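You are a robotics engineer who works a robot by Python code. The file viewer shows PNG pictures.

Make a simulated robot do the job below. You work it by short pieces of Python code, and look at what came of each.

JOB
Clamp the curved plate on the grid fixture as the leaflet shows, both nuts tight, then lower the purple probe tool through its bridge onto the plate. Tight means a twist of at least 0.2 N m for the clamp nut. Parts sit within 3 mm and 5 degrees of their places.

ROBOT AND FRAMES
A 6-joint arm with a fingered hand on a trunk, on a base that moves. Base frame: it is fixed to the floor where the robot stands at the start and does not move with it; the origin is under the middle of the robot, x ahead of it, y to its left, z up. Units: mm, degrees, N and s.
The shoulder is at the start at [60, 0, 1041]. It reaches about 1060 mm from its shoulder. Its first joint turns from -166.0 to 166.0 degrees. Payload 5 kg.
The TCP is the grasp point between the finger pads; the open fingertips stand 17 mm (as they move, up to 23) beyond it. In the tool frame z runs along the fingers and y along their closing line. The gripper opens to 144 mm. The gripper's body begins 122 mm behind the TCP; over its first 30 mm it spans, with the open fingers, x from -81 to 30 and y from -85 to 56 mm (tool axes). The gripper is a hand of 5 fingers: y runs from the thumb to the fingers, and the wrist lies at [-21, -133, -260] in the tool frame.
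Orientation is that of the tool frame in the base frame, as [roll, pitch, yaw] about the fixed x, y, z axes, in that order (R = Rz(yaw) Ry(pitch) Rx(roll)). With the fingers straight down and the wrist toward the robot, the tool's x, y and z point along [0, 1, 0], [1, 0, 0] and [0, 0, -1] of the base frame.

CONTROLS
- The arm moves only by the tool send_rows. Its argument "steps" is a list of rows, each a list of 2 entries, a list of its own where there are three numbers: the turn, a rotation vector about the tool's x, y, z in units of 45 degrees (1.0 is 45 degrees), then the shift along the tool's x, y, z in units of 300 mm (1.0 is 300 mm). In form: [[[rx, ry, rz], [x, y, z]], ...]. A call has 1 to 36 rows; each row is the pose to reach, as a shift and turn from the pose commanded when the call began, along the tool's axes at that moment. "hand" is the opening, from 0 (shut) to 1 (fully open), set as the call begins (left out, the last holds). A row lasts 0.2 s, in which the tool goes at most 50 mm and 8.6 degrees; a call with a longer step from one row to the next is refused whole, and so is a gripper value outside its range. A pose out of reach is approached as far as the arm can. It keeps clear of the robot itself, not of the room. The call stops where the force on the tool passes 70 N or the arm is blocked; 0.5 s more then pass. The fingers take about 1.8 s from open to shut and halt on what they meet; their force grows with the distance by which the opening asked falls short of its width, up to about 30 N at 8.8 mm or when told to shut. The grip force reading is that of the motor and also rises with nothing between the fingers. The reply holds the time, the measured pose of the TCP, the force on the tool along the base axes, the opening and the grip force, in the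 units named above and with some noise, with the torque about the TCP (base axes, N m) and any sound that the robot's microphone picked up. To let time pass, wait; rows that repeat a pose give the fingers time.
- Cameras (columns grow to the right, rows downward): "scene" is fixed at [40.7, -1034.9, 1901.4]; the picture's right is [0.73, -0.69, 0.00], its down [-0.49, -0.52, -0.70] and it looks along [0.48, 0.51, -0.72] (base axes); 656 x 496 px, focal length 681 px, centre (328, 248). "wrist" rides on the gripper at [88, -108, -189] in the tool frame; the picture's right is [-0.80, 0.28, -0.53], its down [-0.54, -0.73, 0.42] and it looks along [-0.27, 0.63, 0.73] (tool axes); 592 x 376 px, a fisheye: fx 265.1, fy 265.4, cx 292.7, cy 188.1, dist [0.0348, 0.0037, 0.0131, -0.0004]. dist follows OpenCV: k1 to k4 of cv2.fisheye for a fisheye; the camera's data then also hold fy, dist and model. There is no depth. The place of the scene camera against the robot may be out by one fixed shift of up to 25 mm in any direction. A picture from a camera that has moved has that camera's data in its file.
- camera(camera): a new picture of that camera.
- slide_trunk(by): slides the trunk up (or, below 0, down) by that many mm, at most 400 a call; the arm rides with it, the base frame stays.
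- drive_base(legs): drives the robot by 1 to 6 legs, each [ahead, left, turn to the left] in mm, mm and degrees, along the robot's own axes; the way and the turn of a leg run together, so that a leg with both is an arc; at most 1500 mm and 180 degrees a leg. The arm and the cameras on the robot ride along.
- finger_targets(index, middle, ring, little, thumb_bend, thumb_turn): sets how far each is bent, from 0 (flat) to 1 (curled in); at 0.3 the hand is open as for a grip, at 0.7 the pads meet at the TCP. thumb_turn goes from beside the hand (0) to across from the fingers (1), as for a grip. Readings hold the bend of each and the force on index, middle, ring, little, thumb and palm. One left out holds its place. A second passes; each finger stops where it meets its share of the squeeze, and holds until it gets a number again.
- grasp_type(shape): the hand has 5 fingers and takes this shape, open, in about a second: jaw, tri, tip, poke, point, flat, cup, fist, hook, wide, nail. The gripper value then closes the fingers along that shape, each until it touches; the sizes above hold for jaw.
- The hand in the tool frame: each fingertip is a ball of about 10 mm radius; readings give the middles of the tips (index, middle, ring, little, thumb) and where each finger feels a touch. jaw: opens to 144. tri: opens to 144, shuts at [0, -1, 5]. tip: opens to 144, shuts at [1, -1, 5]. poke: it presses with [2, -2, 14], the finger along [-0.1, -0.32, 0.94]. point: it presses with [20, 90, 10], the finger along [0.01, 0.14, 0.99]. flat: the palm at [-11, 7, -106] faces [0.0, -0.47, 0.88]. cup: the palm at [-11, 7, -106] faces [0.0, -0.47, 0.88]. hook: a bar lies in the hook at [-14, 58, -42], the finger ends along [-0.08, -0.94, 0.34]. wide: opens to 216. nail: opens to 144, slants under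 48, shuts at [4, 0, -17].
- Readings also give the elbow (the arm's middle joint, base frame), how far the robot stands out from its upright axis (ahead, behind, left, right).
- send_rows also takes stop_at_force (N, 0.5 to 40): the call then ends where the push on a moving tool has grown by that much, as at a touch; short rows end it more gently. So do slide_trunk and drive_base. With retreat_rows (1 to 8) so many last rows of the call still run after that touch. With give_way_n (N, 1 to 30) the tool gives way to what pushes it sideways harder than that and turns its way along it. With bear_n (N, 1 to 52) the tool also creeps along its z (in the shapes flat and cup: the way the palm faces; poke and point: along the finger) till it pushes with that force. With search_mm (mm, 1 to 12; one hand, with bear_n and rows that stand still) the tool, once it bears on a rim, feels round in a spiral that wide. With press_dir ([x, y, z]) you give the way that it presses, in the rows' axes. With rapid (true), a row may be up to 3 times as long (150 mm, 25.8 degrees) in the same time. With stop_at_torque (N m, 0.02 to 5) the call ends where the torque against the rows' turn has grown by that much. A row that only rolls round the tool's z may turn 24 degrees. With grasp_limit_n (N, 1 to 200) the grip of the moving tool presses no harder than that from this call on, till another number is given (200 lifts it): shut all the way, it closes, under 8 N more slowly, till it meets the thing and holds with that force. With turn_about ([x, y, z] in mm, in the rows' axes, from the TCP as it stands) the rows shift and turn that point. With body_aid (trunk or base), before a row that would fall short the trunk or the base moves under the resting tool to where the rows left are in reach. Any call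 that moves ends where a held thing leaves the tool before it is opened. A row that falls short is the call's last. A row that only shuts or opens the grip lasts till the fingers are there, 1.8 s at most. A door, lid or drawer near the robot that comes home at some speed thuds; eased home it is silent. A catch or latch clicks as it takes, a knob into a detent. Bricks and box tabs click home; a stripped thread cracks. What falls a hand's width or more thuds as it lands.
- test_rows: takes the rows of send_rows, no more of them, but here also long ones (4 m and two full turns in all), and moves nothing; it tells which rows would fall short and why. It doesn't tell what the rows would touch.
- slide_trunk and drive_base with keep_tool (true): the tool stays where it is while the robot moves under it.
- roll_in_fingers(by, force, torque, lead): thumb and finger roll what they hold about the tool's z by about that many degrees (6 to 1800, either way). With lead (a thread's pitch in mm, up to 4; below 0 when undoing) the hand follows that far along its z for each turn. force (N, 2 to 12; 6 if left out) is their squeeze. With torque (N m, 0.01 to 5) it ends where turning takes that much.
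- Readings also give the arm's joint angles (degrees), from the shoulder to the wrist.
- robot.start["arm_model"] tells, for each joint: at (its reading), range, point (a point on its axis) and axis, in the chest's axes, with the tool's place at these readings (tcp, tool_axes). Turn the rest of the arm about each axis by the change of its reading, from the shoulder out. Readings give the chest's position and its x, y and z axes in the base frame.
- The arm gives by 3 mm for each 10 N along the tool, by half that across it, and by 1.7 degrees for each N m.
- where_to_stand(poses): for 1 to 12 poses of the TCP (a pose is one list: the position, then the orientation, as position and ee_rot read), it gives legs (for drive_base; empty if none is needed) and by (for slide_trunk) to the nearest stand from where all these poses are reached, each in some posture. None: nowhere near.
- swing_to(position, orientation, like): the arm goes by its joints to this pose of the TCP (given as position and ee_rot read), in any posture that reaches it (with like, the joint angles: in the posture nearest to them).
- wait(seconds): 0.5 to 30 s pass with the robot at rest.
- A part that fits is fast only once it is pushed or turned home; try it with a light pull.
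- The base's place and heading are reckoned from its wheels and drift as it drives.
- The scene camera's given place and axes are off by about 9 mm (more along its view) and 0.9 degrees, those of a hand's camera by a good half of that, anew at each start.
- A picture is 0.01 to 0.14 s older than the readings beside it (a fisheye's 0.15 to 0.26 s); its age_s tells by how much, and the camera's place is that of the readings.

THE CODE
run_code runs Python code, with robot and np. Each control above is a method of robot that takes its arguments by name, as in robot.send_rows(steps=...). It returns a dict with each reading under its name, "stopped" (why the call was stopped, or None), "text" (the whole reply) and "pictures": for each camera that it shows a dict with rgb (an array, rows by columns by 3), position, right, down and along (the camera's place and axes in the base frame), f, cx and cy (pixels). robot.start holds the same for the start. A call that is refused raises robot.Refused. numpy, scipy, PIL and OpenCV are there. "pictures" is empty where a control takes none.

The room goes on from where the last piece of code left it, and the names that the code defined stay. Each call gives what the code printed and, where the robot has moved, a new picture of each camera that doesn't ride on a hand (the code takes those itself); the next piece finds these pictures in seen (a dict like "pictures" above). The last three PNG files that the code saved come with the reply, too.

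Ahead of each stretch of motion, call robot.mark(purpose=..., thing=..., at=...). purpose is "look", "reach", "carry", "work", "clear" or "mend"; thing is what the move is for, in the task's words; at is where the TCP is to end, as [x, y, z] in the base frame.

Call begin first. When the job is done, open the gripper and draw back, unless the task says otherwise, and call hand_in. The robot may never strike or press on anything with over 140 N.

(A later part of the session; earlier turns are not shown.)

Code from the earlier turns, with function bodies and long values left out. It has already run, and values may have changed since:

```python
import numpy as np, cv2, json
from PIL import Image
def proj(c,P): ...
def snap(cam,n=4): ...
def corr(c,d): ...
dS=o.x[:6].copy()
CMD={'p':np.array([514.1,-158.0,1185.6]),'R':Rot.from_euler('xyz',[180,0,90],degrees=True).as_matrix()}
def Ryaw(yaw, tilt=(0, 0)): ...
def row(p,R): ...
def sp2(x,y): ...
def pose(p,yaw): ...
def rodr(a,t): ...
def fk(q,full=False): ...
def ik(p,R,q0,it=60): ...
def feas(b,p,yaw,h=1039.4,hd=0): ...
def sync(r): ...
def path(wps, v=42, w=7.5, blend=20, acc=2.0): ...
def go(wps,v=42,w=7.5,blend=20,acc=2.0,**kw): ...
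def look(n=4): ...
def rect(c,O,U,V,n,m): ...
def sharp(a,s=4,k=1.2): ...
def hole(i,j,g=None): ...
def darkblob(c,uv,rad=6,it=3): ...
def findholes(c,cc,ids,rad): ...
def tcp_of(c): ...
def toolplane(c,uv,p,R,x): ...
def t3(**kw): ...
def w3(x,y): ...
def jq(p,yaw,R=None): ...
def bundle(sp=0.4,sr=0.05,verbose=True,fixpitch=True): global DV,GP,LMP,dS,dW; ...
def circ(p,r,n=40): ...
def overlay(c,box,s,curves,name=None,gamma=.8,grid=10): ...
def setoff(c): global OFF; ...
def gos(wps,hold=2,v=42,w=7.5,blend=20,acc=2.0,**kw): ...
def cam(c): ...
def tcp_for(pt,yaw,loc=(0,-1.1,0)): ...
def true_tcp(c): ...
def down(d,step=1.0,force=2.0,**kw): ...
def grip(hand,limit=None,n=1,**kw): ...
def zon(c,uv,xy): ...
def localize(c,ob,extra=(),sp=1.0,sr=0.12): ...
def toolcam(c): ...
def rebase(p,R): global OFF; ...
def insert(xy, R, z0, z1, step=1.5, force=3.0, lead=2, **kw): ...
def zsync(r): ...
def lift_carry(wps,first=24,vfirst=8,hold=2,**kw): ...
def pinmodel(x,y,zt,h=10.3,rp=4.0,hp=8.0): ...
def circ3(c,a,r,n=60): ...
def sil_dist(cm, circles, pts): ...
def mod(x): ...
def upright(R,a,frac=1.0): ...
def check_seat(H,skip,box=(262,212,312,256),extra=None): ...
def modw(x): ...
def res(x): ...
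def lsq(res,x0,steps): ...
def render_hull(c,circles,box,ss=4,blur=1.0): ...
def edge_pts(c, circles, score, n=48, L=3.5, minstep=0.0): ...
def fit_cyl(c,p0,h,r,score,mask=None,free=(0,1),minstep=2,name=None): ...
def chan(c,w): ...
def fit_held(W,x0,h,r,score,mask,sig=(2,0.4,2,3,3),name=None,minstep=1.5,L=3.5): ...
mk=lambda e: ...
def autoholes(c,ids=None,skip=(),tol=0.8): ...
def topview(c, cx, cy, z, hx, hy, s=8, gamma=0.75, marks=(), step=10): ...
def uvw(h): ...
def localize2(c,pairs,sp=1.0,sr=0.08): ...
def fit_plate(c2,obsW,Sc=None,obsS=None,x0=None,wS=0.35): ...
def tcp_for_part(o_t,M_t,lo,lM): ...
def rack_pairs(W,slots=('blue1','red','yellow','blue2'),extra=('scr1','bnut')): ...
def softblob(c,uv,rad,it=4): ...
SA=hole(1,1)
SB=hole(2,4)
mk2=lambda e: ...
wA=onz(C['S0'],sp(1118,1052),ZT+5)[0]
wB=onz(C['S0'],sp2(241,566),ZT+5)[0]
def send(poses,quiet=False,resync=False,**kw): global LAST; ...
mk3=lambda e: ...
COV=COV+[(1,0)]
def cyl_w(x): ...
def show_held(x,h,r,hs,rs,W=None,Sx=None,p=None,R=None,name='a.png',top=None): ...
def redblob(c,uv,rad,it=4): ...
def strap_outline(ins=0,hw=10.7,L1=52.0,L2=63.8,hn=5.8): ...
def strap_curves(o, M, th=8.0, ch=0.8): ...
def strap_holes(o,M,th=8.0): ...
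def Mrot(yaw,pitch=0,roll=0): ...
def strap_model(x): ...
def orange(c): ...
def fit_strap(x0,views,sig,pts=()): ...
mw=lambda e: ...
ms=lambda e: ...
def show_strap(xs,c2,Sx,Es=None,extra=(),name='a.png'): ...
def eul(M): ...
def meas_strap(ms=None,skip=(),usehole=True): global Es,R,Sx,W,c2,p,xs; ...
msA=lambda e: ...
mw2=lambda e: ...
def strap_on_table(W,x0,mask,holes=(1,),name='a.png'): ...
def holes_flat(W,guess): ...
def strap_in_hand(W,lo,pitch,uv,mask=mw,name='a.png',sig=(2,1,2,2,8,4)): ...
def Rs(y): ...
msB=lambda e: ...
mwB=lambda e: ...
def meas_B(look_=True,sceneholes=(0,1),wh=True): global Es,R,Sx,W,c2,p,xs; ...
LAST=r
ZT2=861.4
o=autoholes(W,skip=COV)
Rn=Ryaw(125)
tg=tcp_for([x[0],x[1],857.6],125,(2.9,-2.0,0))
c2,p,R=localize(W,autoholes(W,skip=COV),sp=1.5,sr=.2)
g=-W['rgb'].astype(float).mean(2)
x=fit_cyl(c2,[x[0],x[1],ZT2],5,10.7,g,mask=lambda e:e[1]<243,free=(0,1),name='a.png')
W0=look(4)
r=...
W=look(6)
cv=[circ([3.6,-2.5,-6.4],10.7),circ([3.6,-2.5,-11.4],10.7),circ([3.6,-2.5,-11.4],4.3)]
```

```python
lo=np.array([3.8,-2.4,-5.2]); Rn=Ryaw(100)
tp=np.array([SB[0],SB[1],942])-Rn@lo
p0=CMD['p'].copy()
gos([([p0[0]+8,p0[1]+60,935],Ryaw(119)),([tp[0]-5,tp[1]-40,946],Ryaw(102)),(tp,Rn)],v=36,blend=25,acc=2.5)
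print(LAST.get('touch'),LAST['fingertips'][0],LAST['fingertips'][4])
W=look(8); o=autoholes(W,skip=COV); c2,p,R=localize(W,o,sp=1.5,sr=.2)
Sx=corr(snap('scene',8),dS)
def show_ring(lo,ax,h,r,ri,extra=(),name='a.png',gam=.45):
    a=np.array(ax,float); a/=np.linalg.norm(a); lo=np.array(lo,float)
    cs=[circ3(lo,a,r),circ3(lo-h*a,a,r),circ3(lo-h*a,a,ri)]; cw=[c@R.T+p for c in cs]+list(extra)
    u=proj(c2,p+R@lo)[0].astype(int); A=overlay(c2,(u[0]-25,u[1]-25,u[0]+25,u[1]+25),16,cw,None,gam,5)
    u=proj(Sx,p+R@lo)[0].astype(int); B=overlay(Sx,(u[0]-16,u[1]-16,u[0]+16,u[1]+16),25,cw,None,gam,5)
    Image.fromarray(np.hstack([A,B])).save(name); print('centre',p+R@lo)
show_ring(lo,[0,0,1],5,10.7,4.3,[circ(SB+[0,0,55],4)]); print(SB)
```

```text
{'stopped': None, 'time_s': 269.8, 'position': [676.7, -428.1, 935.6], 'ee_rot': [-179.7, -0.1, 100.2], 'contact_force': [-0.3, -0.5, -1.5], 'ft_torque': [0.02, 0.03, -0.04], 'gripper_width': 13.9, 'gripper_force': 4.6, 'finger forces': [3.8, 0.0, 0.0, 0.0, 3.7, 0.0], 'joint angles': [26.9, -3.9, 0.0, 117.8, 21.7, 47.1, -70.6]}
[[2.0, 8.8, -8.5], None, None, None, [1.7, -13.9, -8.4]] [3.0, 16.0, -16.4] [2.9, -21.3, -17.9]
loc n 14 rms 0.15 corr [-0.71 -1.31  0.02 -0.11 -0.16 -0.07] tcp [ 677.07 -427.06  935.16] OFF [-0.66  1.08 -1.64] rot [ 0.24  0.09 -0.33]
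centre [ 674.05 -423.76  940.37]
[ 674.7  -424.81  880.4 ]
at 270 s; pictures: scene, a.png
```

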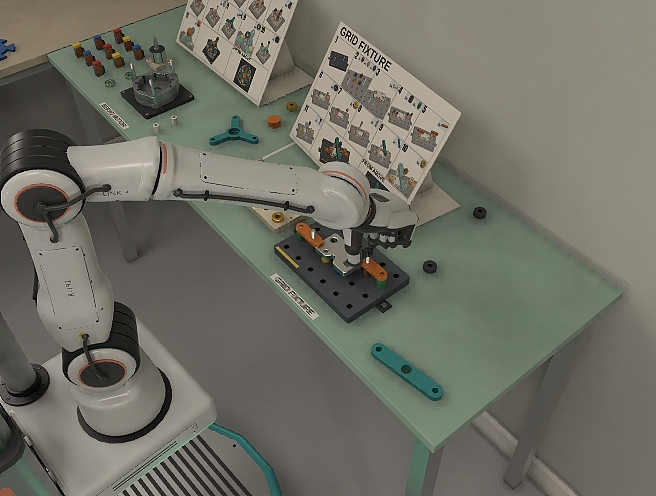

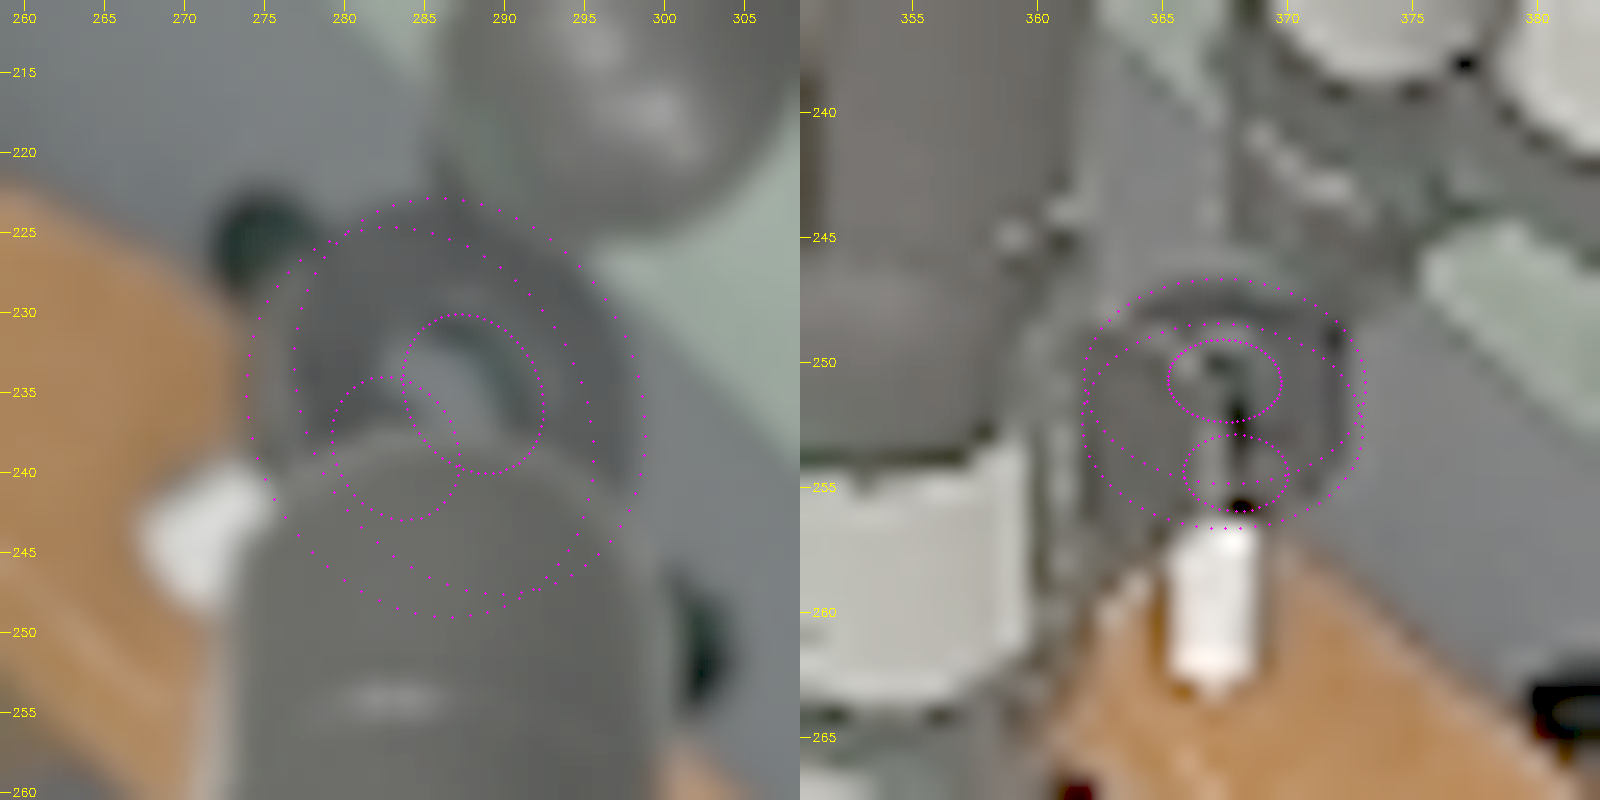

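```python
rebase(p,R)
xy=p[:2]+(np.array([674.9,-424.8])-(p+R@lo)[:2])
r=insert(xy,R,p[2]-2.5,p[2]-11,step=1.2,force=2.2,lead=2)
W=look(8); o=autoholes(W,skip=COV); c2,p,R=localize(W,o,sp=1.5,sr=.2); Sx=corr(snap('scene',8),dS)
show_ring(lo,[0,0,1],5,10.7,4.3,[circ(SB+[0,0,55],4)])
```

```text
{'stopped': None, 'time_s': 271.9, 'position': [677.4, -430.2, 923.3], 'ee_rot': [-179.7, -0.1, 100.2], 'contact_force': [0.0, 0.4, -0.2], 'ft_torque': [-0.05, -0.01, 0.0], 'gripper_width': 13.9, 'gripper_force': 4.8, 'finger forces': [4.0, 0.0, 0.0, 0.0, 3.7, 0.1], 'joint angles': [27.0, -3.0, 0.0, 118.5, 23.2, 45.7, -71.6]}
tips [5.2, 16.1, -15.5] [2.9, -21.3, -17.9] [[2.0, 8.0, -8.4], None, None, None, [2.2, -13.4, -8.5]]
loc n 15 rms 0.15 corr [ 1.41 -0.92 -0.16 -0.16  0.01 -0.08] tcp [ 678.96 -428.75  925.76] OFF [ 1.05 -0.65  1.6 ] rot [-0.04 -0.09  0.03]
centre [ 675.94 -425.44  930.97]
at 272 s; pictures: scene, a.png
```

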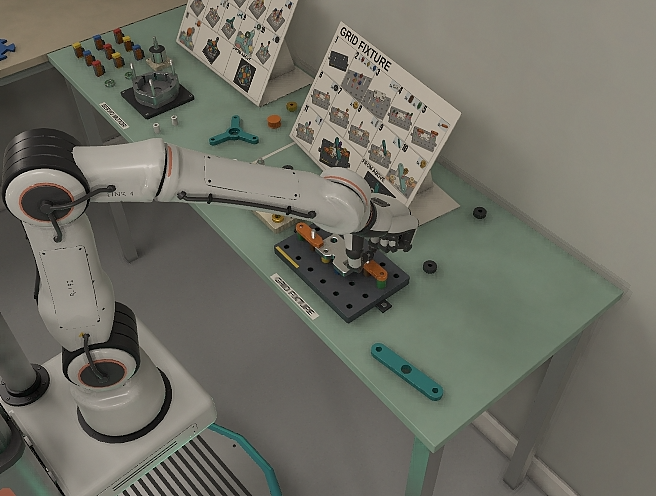

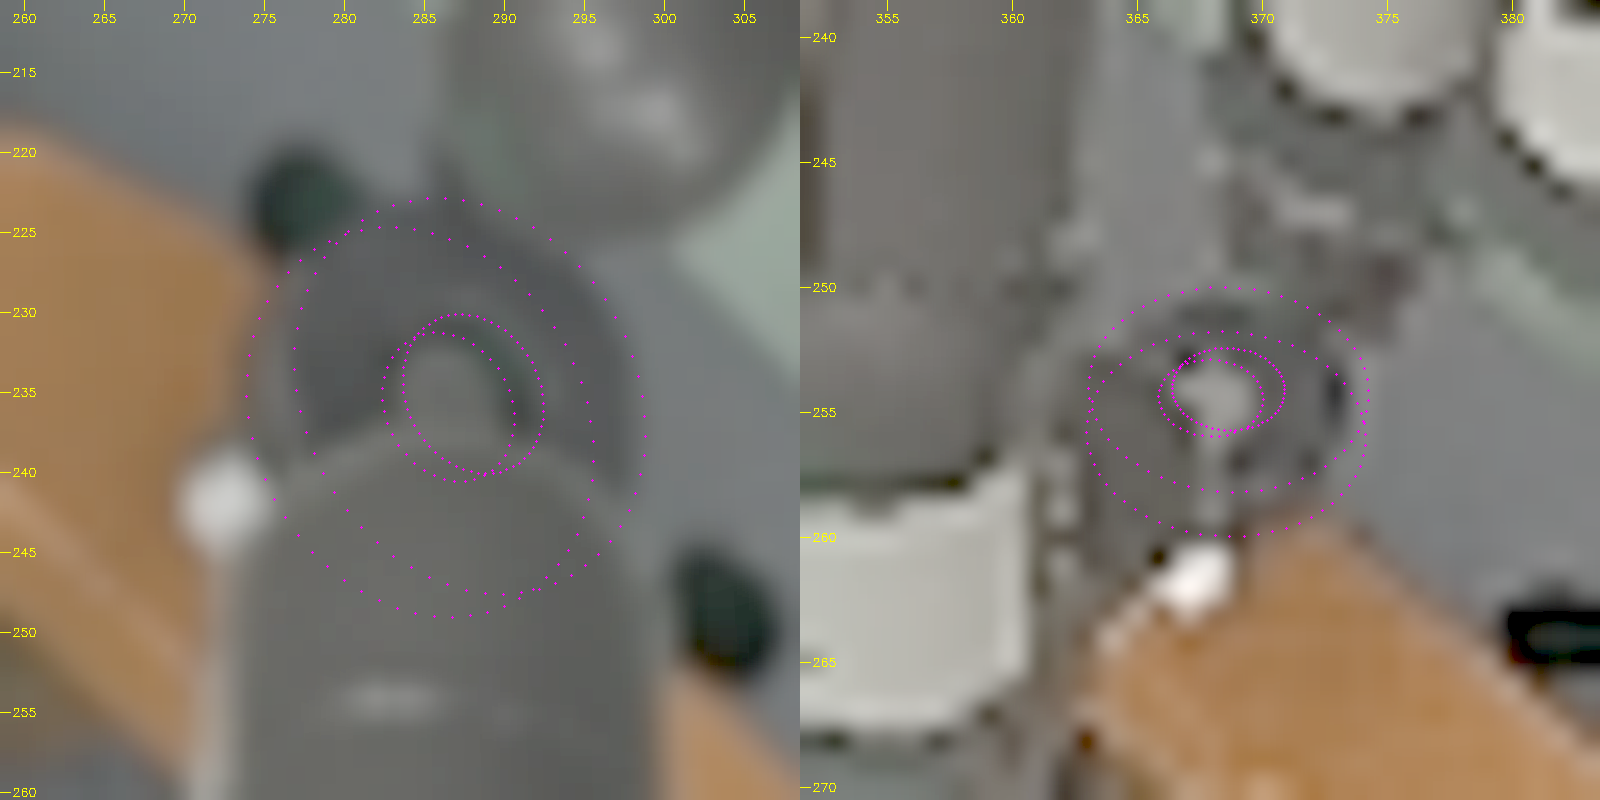

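```python
rebase(p,R)
r=insert(p[:2]+np.array([-0.4,0.2]),R,p[2]-1.5,909,step=1.8,force=2.5,lead=1)
W=look(6); o=autoholes(W,skip=COV); c2,p,R=localize(W,o,sp=1.5,sr=.2); Sx=corr(snap('scene',6),dS)
show_ring(lo,[0,0,1],5,10.7,4.3,[circ(SB+[0,0,55],4)])
for y in (60,86,106,125): print(y,jq([611,135,860],y),jq([611,135,900],y))
print(robot.test_rows(steps=[row([660,-300,975],Ryaw(100)),row([630,-100,975],Ryaw(100)),row([614,132,900],Ryaw(106)),row([614,132,855],Ryaw(106))])['text'])
```

```text
{'stopped': "stopped in row 10: the force on the tool changed by as much as was asked; the commanded pose now lies on the row's line, as far along as the tool got", 'time_s': 274.4, 'position': [678.5, -429.5, 909.9], 'ee_rot': [-179.7, -0.1, 100.2], 'contact_force': [-0.4, -0.1, 0.0], 'ft_torque': [-0.01, -0.02, -0.05], 'gripper_width': 14.0, 'gripper_force': 5.1, 'finger forces': [4.6, 0.1, 0.0, 0.0, 4.5, 0.1], 'joint angles': [26.9, -2.2, 0.0, 119.6, 25.1, 43.7, -72.8]}
tips [5.2, 16.1, -15.5] [2.9, -21.3, -17.9] [[2.2, 9.2, -7.8], None, None, None, [1.9, -12.9, -8.5]]
loc n 13 rms 0.10 corr [-0.4  -1.65  0.05 -0.12 -0.14 -0.01] tcp [ 679.31 -428.34  910.65] OFF [0.74 0.22 0.75] rot [ 0.05  0.07 -0.03]
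centre [ 676.29 -425.03  915.86]
60 (array([-57.93,  23.89,  94.05, -63.23,  78.98,  83.79]), np.float64(0.0)) (array([-57.92,  21.66,  91.36, -63.73,  83.71,  78.64]), np.float64(0.0))
86 (array([-55.1 ,  15.83, 105.48, -59.3 ,  55.11,  72.42]), np.float64(0.0)) (array([-55.1 ,  13.28, 102.82, -57.59,  59.66,  66.33]), np.float64(0.0))
106 (array([-50.78,  11.65, 111.04, -49.79,  37.2 ,  55.1 ]), np.float64(0.0)) (array([-50.77,   8.95, 108.36, -46.29,  42.2 ,  47.86]), np.float64(0.0))
125 (array([-45.5 ,  10.13, 113.  , -23.79,  24.6 ,  18.65]), np.float64(0.0)) (array([-45.5 ,   7.38, 110.3 , -22.01,  30.7 ,  13.37]), np.float64(0.0))
every row is in reach
fingertips at the last pose, as now bent (base frame): [[628.0, 140.0, 872.0], [614.0, 118.0, 937.0], [617.0, 95.0, 947.0], [621.0, 79.0, 954.0], [593.0, 128.0, 874.0]]
at 274 s; pictures: scene, a.png
```

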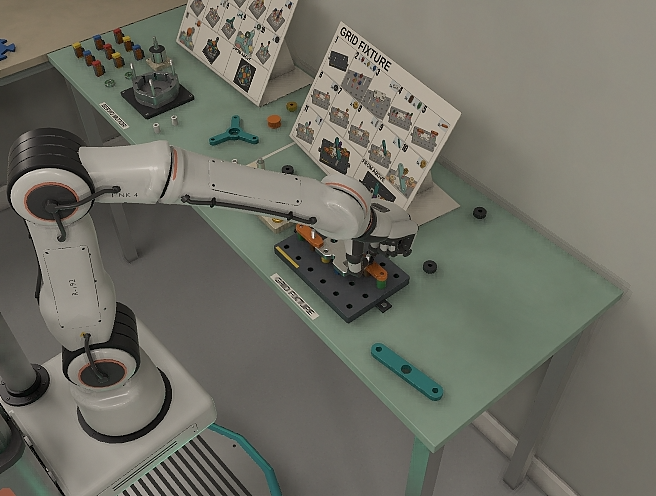

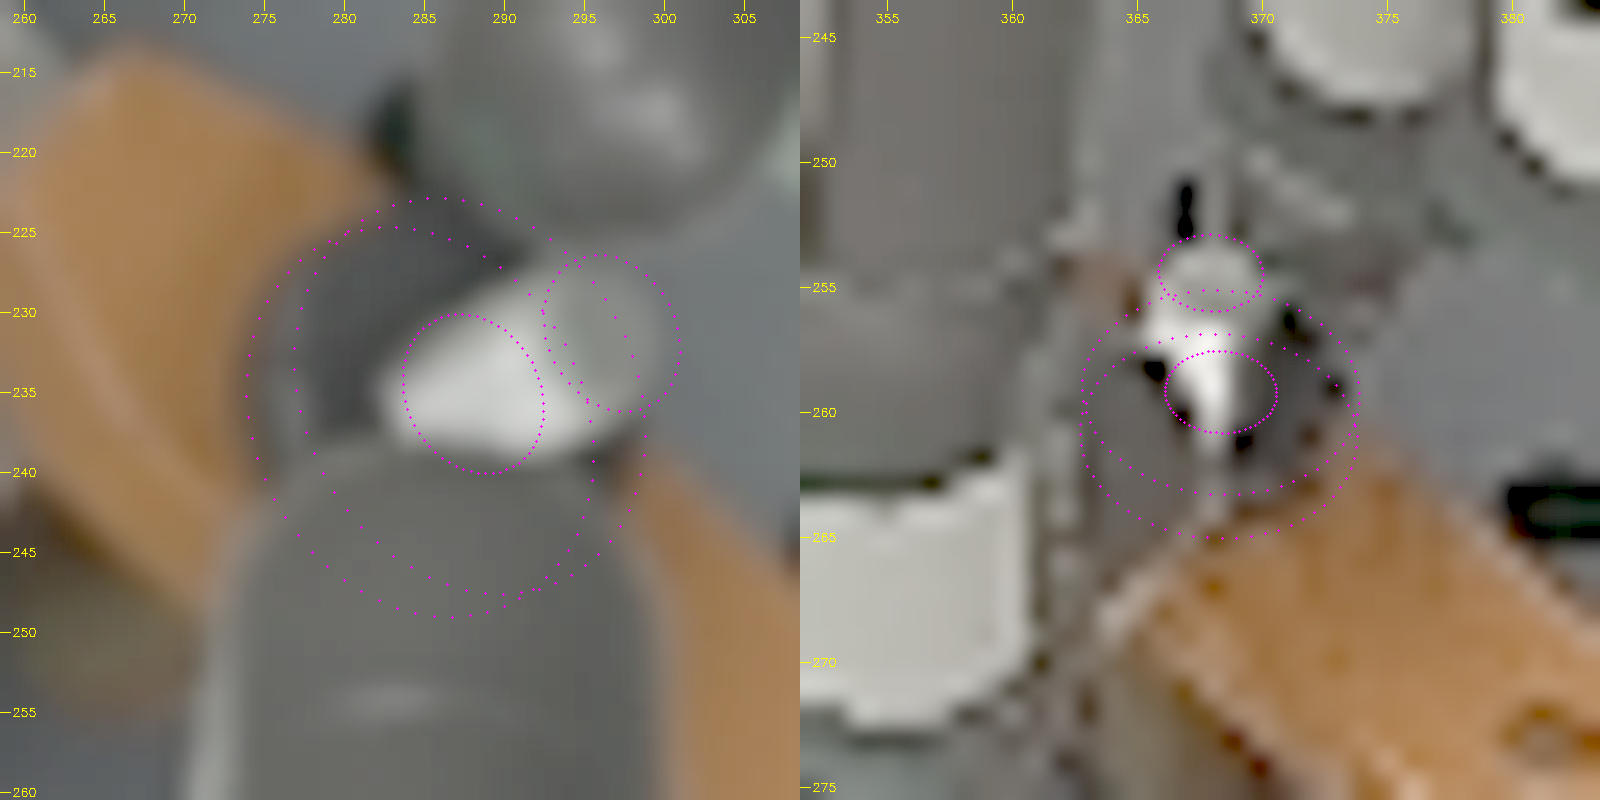

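```python
rebase(p,R)
robot.mark(purpose='clear',thing='first washer',at=[679,-428,950])
grip(0.22)
tg=tcp_for([wB[0],wB[1],881],100,(2.9,-2.0,0))
robot.mark(purpose='reach',thing='second washer',at=[tg[0],tg[1],855])
p0=CMD['p'].copy(); Rn=Ryaw(100)
gos([(p0+[0,0,45],Rn),([660,-300,965],Rn),([635,-60,965],Rn),([tg[0],tg[1]-15,915],Rn),(tg,Rn)],blend=25)
W=look(8); cc=cam(W); p,R=true_tcp(cc); print(p)
Sx=corr(snap('scene',6),dS)
Image.fromarray(W['rgb']).save('b.png')
g=-W['rgb'].astype(float).mean(2)
x=fit_cyl(cc,[wB[0],wB[1],ZT2],5,10.7,g,mask=lambda e:e[1]<245 or (e[0]<267 and e[1]<252),free=(0,1,3),name='a.png')
print(R.T@(np.array([x[0],x[1],ZT2])-p))
```

```text
{'stopped': None, 'time_s': 276.1, 'position': [678.4, -429.5, 909.5], 'ee_rot': [-179.7, -0.1, 100.2], 'contact_force': [-0.2, -0.6, -0.1], 'ft_torque': [-0.05, 0.02, 0.0], 'gripper_width': 31.8, 'gripper_force': 0.0, 'finger forces': [0.0, 0.0, 0.0, 0.0, 0.0, 0.0], 'joint angles': [26.9, -2.2, 0.0, 119.6, 25.2, 43.7, -72.9]}
tips [3.3, 25.7, -15.7] [3.0, -28.0, -17.7]
{'stopped': None, 'time_s': 281.0, 'position': [613.6, 133.4, 880.5], 'ee_rot': [179.9, 0.0, 99.8], 'contact_force': [0.5, -0.2, 0.5], 'ft_torque': [0.03, -0.01, 0.01], 'gripper_width': 32.0, 'gripper_force': 0.0, 'finger forces': [0.0, 0.1, 0.0, 0.0, 0.1, 0.1], 'joint angles': [-51.5, 10.8, 0.0, 108.8, -52.0, 44.4, 57.8]}
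[614.9  131.13 880.5 ]
cyl [611.34 134.83   5.    10.72] n 31 rms px 0.07
[ 4.25 -2.93 19.09]
at 281 s; pictures: scene, b.png, a.png
```

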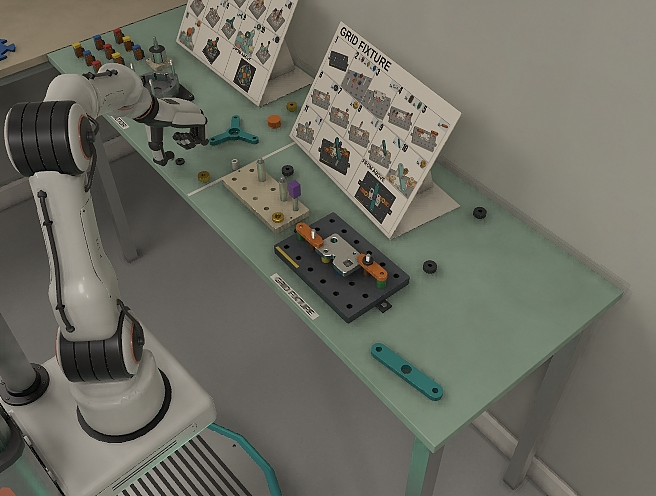

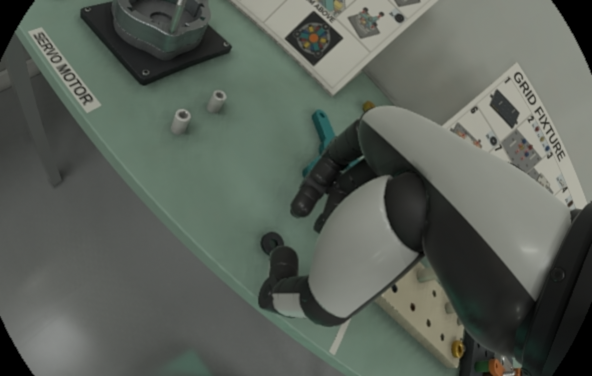

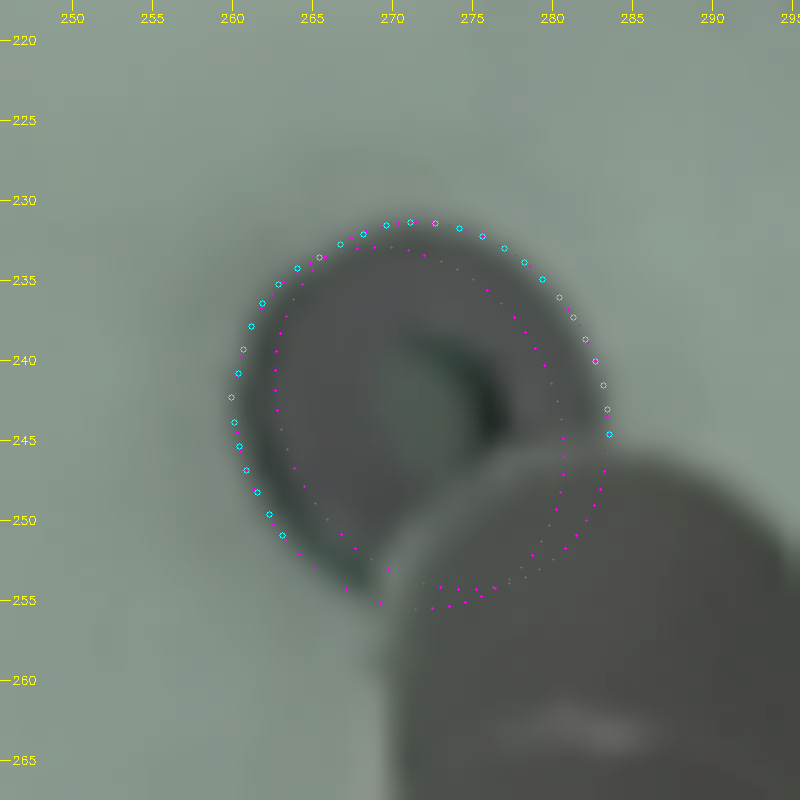

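```python
rebase(p,R)
tg=tcp_for([x[0],x[1],857.4],100,(3.4,-2.5,0))
gos([(tg+[0,0,12],Rn),(tg,Rn)],v=8,blend=5,hold=0,stop_at_force=3)
r=send([(CMD['p'].copy(),CMD['R'])]*4,bear_n=3); print(r.get('touch'))
W=look(6); cc=cam(W); p,R=true_tcp(cc)
g=-W['rgb'].astype(float).mean(2)
x=fit_cyl(cc,[x[0],x[1],p[2]+6.4],5,10.7,g,mask=lambda e:e[1]<243,free=(0,1,3),name='a.png')
print(p,R.T@(np.array([x[0],x[1],p[2]+6.4])-p))
```

```text
{'stopped': None, 'time_s': 282.5, 'position': [614.3, 131.8, 857.7], 'ee_rot': [179.9, 0.1, 99.8], 'contact_force': [-0.5, 0.2, -0.4], 'ft_torque': [-0.05, -0.03, 0.05], 'gripper_width': 32.0, 'gripper_force': 0.0, 'finger forces': [0.0, 0.0, 0.0, 0.0, 0.0, 0.0], 'joint angles': [-51.6, 12.4, 0.0, 110.3, -53.9, 41.8, 61.9]}
{'stopped': None, 'time_s': 283.6, 'position': [613.9, 133.3, 853.7], 'ee_rot': [179.8, -0.1, 99.8], 'contact_force': [0.4, -0.6, 2.2], 'ft_torque': [0.0, -0.05, -0.04], 'gripper_width': 32.4, 'gripper_force': 0.0, 'finger forces': [2.5, 0.1, 0.1, 0.0, 0.0, 0.0], 'joint angles': [-51.6, 12.7, 0.0, 110.6, -54.5, 41.2, 62.9]}
[[9.2, 19.8, -5.6], None, None, None, None]
cyl [611.65 136.43   5.    10.75] n 35 rms px 0.09
[614.28 131.86 853.31] [ 4.96 -1.8  -6.4 ]
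at 284 s; pictures: scene, a.png
```

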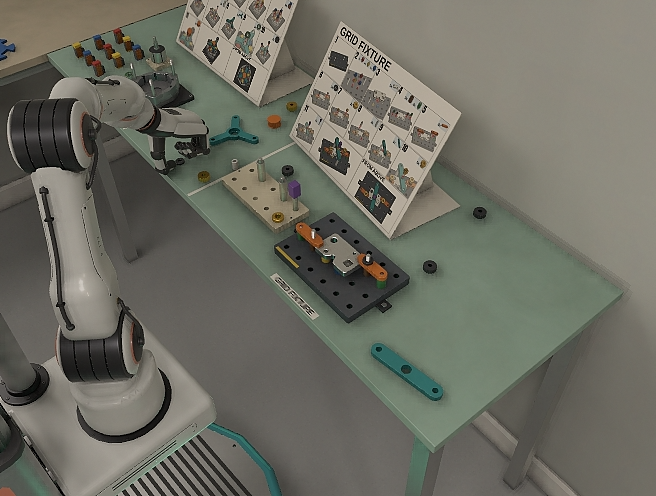

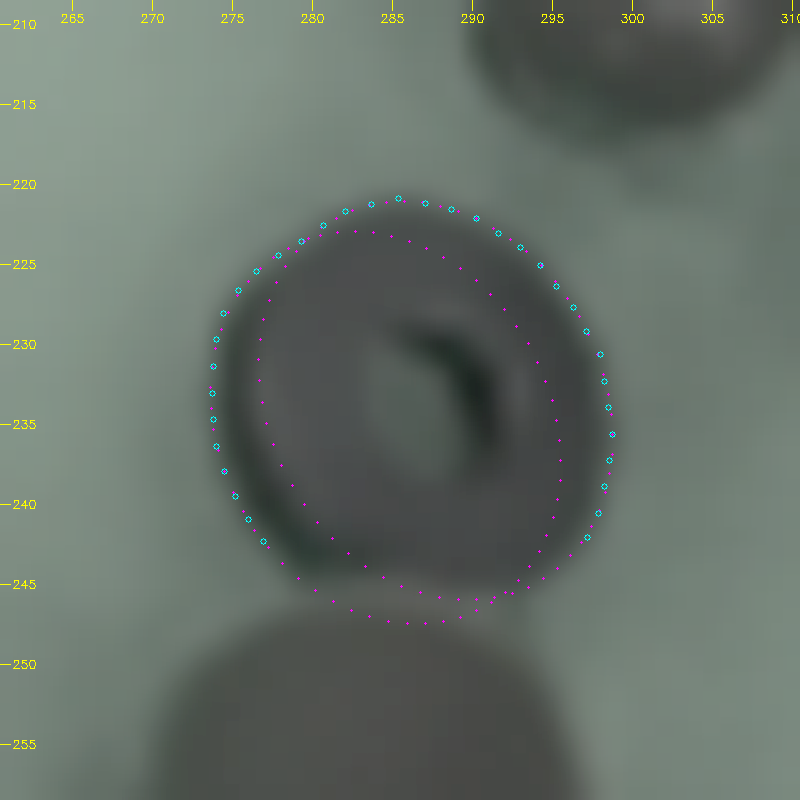

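```python
p[2]=855.0; rebase(p,R)
r=send([(CMD['p'].copy(),CMD['R'])]*2,hand=0,grasp_limit_n=5,bear_n=3); print(r['fingertips'][0],r['fingertips'][4],r.get('touch'))
assert r['finger forces'][4]>2
lo=np.array([5.1,-2.8,-5.2]); Rn=Ryaw(100)
tp=np.array([SA[0],SA[1],942])-Rn@lo
robot.mark(purpose='carry',thing='second washer',at=[tp[0],tp[1],911])
p0=CMD['p'].copy()
lift_carry([([p0[0]+5,p0[1]-50,945],Rn),([632,-60,962],Rn),([tp[0]-2,tp[1]+45,960],Rn),(tp,Rn)],first=16)
W=look(8); o=autoholes(W,skip=COV); c2,p,R=localize(W,o,sp=1.5,sr=.2); Sx=corr(snap('scene',8),dS)
show_ring(lo,[0,0,1],5,10.7,4.3,[circ(SA+[0,0,55],4)]); print(SA)
```

```text
{'stopped': None, 'time_s': 285.1, 'position': [613.9, 132.4, 854.2], 'ee_rot': [179.9, 0.0, 99.8], 'contact_force': [0.1, 0.1, 2.9], 'ft_torque': [0.02, -0.02, -0.03], 'gripper_width': 16.5, 'gripper_force': 4.8, 'finger forces': [3.5, 0.0, 0.1, 0.0, 3.2, 0.1], 'joint angles': [-51.7, 12.6, 0.0, 110.7, -54.4, 41.3, 62.8]}
[3.7, 16.6, -16.9] [2.7, -19.9, -19.0] [[3.7, 9.8, -11.2], None, None, None, [2.7, -12.0, -10.7]]
{'stopped': None, 'time_s': 289.7, 'position': [647.3, -307.0, 935.2], 'ee_rot': [-179.7, 0.4, 100.3], 'contact_force': [-0.6, 0.1, -0.7], 'ft_torque': [0.0, -0.01, 0.02], 'gripper_width': 15.3, 'gripper_force': 4.8, 'finger forces': [4.0, 0.1, 0.0, 0.1, 4.0, 0.1], 'joint angles': [10.3, -15.1, 0.0, 128.2, 11.6, 39.3, -45.4]}
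tips [3.9, 17.0, -16.0] [3.4, -19.4, -17.9] [[2.0, 8.4, -8.4], None, None, None, [2.8, -12.0, -7.5]]
loc n 12 rms 0.11 corr [ 0.88 -1.23  0.16  0.02  0.03 -0.01] tcp [ 647.88 -307.07  936.82] OFF [ 1.12 -0.21  0.02] rot [ 0.27 -0.37 -0.34]
centre [ 644.23 -302.52  942.  ]
[ 643.12 -302.33  880.4 ]
at 290 s; pictures: scene, a.png
```

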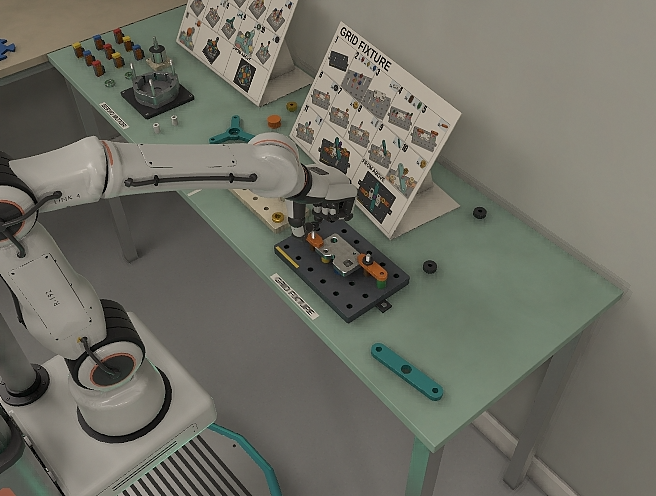

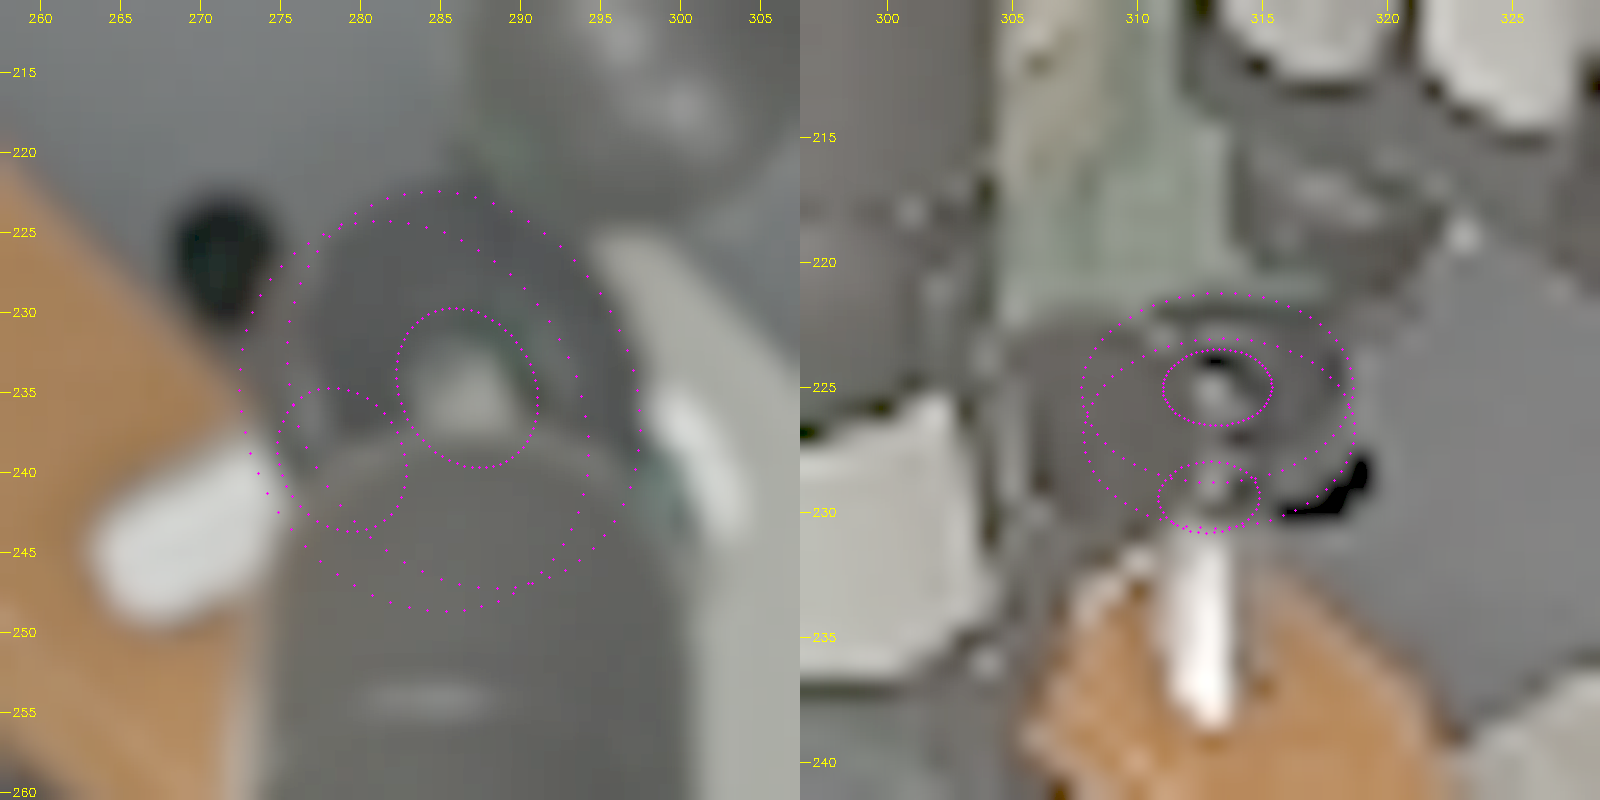

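```python
rebase(p,R); lo=np.array([4.9,-2.4,-5.2])
xy=p[:2]+(np.array([643.8,-302.3])-(p+R@lo)[:2])
r=insert(xy,R,p[2]-4,p[2]-13,step=1.2,force=2.2,lead=2)
W=look(8); o=autoholes(W,skip=COV); c2,p,R=localize(W,o,sp=1.5,sr=.2); Sx=corr(snap('scene',8),dS)
show_ring(lo,[0,0,1],5,10.7,4.3,[circ(SA+[0,0,55],4)])
```

```text
{'stopped': "stopped in row 6: the force on the tool changed by as much as was asked; the commanded pose now lies on the row's line, as far along as the tool got", 'time_s': 291.5, 'position': [647.5, -308.3, 927.9], 'ee_rot': [-179.7, 0.4, 100.3], 'contact_force': [-0.6, 0.1, -0.4], 'ft_torque': [-0.01, 0.03, -0.01], 'gripper_width': 14.5, 'gripper_force': 5.3, 'finger forces': [3.8, 0.0, 0.0, 0.1, 4.5, 0.0], 'joint angles': [10.3, -14.6, 0.0, 128.9, 12.6, 38.0, -45.8]}
tips [4.5, 15.7, -17.1] [3.4, -20.6, -17.0] [[2.4, 8.5, -7.7], None, None, None, [3.2, -13.6, -6.3]]
loc n 10 rms 0.08 corr [ 0.05  0.18  0.86  0.04  0.09 -0.12] tcp [ 647.57 -305.92  927.64] OFF [ 0.54  0.81 -0.26] rot [-0.02 -0.01  0.02]
centre [ 644.34 -301.49  932.82]
at 291 s; pictures: scene, a.png
```

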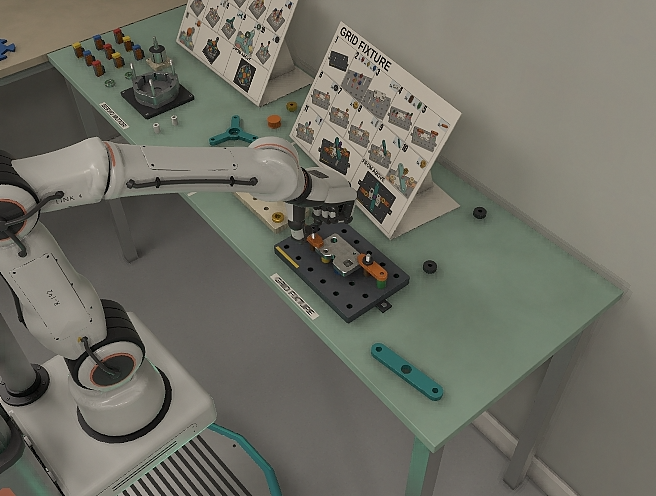

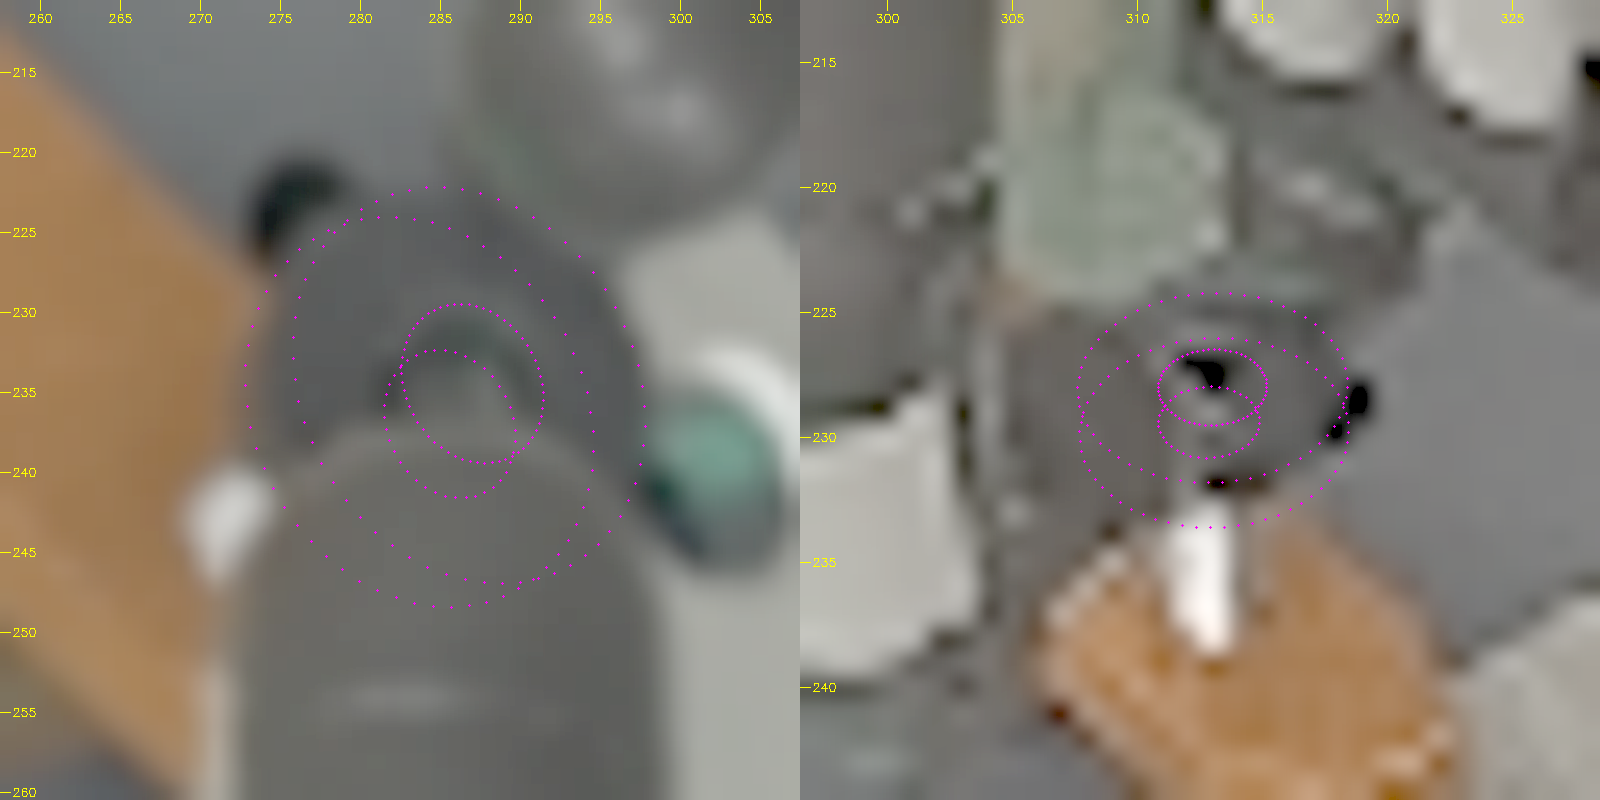

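```python
rebase(p,R)
r=insert(p[:2]+np.array([-1.0,-0.2]),R,p[2]-0.8,909,step=1.6,force=3,lead=1)
W=look(8); o=autoholes(W,skip=COV); c2,p,R=localize(W,o,sp=1.5,sr=.2); Sx=corr(snap('scene',8),dS)
show_ring(lo,[0,0,1],5,10.7,4.3,[circ(SA+[0,0,55],4)])
```

```text
{'stopped': "stopped in row 4: the force on the tool changed by as much as was asked; the commanded pose now lies on the row's line, as far along as the tool got", 'time_s': 292.9, 'position': [646.7, -306.4, 924.8], 'ee_rot': [-179.7, 0.4, 100.3], 'contact_force': [-0.5, -1.7, 0.1], 'ft_torque': [0.03, 0.02, 0.01], 'gripper_width': 12.7, 'gripper_force': 4.5, 'finger forces': [3.3, 0.1, 0.0, 0.0, 3.9, 0.0], 'joint angles': [10.3, -14.5, 0.0, 129.2, 13.0, 37.5, -45.9]}
tips [4.0, 15.6, -16.0] [2.9, -19.4, -16.8] [[1.7, 9.3, -7.0], None, None, None, [2.4, -13.0, -6.4]]
loc n 10 rms 0.21 corr [-1.36 -0.51  0.22 -0.01  0.03 -0.11] tcp [ 647.26 -305.6   924.64] OFF [ 0.69  0.52 -0.13] rot [-0.03  0.03 -0.  ]
centre [ 644.03 -301.17  929.82]
at 293 s; pictures: scene, a.png
```

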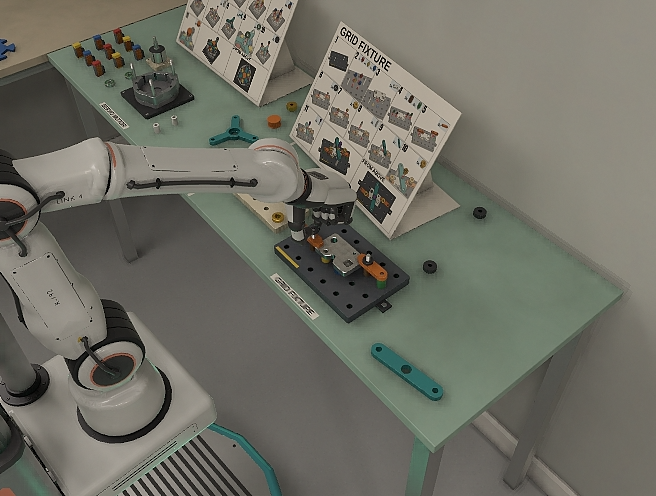

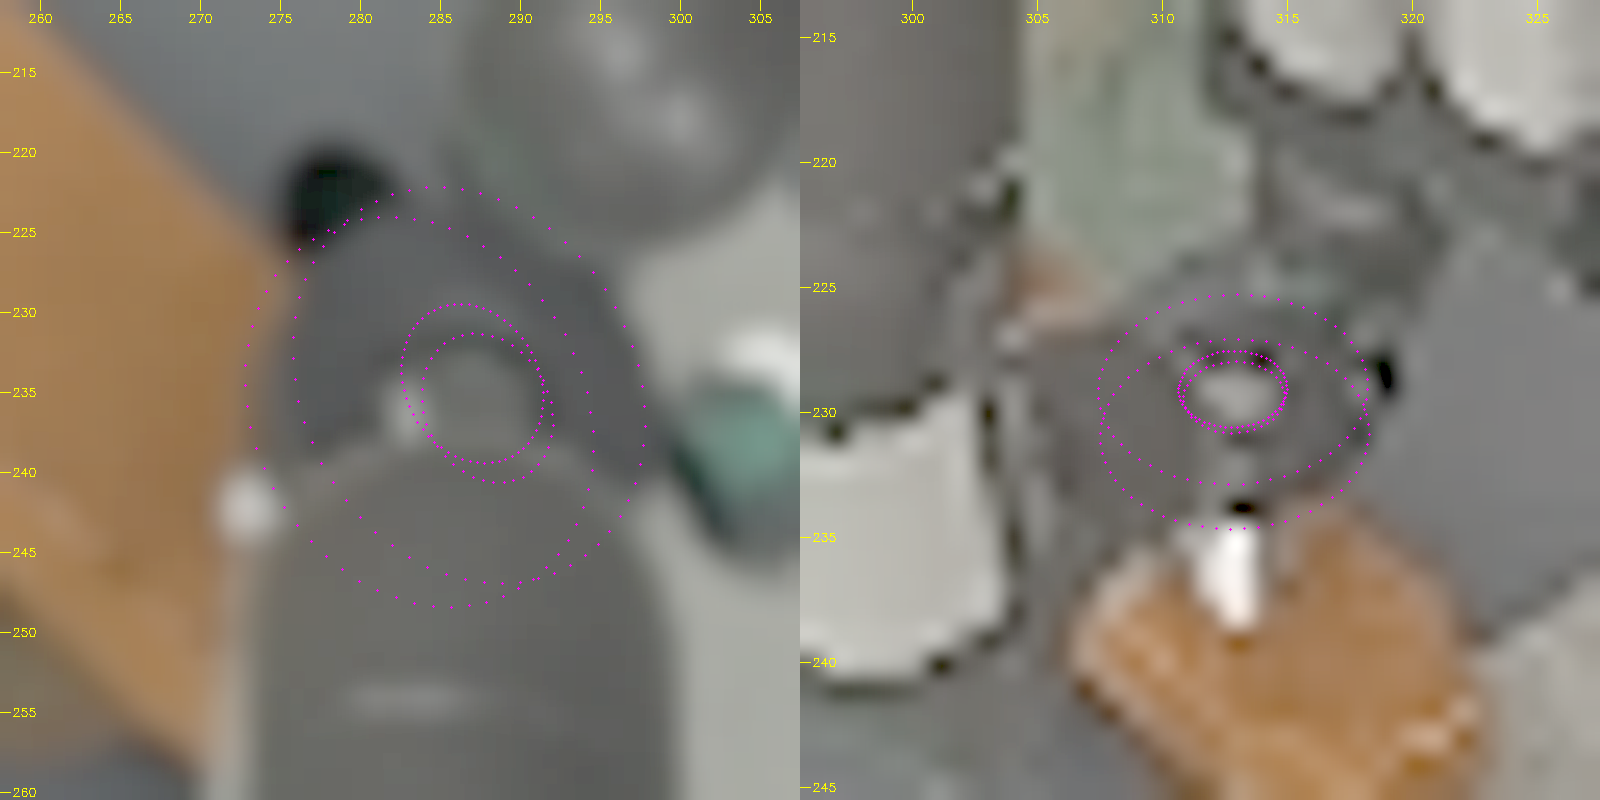

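```python
rebase(p,R)
r=insert(p[:2]+np.array([-0.7,-1.3]),R,p[2]-0.5,909,step=1.6,force=3.5,lead=2)
W=look(8); o=autoholes(W,skip=COV); c2,p,R=localize(W,o,sp=1.5,sr=.2); Sx=corr(snap('scene',8),dS)
show_ring(lo,[0,0,1],5,10.7,4.3,[circ(SA+[0,0,55],4)])
```

```text
{'stopped': None, 'time_s': 295.8, 'position': [645.1, -307.7, 911.2], 'ee_rot': [-179.7, 0.4, 100.3], 'contact_force': [0.6, 0.0, 1.1], 'ft_torque': [-0.02, -0.02, 0.03], 'gripper_width': 13.5, 'gripper_force': 5.2, 'finger forces': [5.5, 0.0, 0.1, 0.0, 3.7, 0.1], 'joint angles': [10.6, -13.9, 0.0, 130.8, 15.4, 35.2, -47.5]}
tips [4.6, 15.7, -16.0] [3.7, -20.3, -16.9] [[4.4, 10.4, -7.4], None, None, None, [3.9, -11.8, -6.6]]
loc n 8 rms 0.13 corr [-1.49 -0.31  1.32 -0.15 -0.06 -0.06] tcp [ 645.83 -306.76  911.14] OFF [-0.73  0.14  2.14] rot [ 0.04  0.05 -0.05]
centre [ 642.6  -302.35  916.32]
at 296 s; pictures: scene, a.png
```

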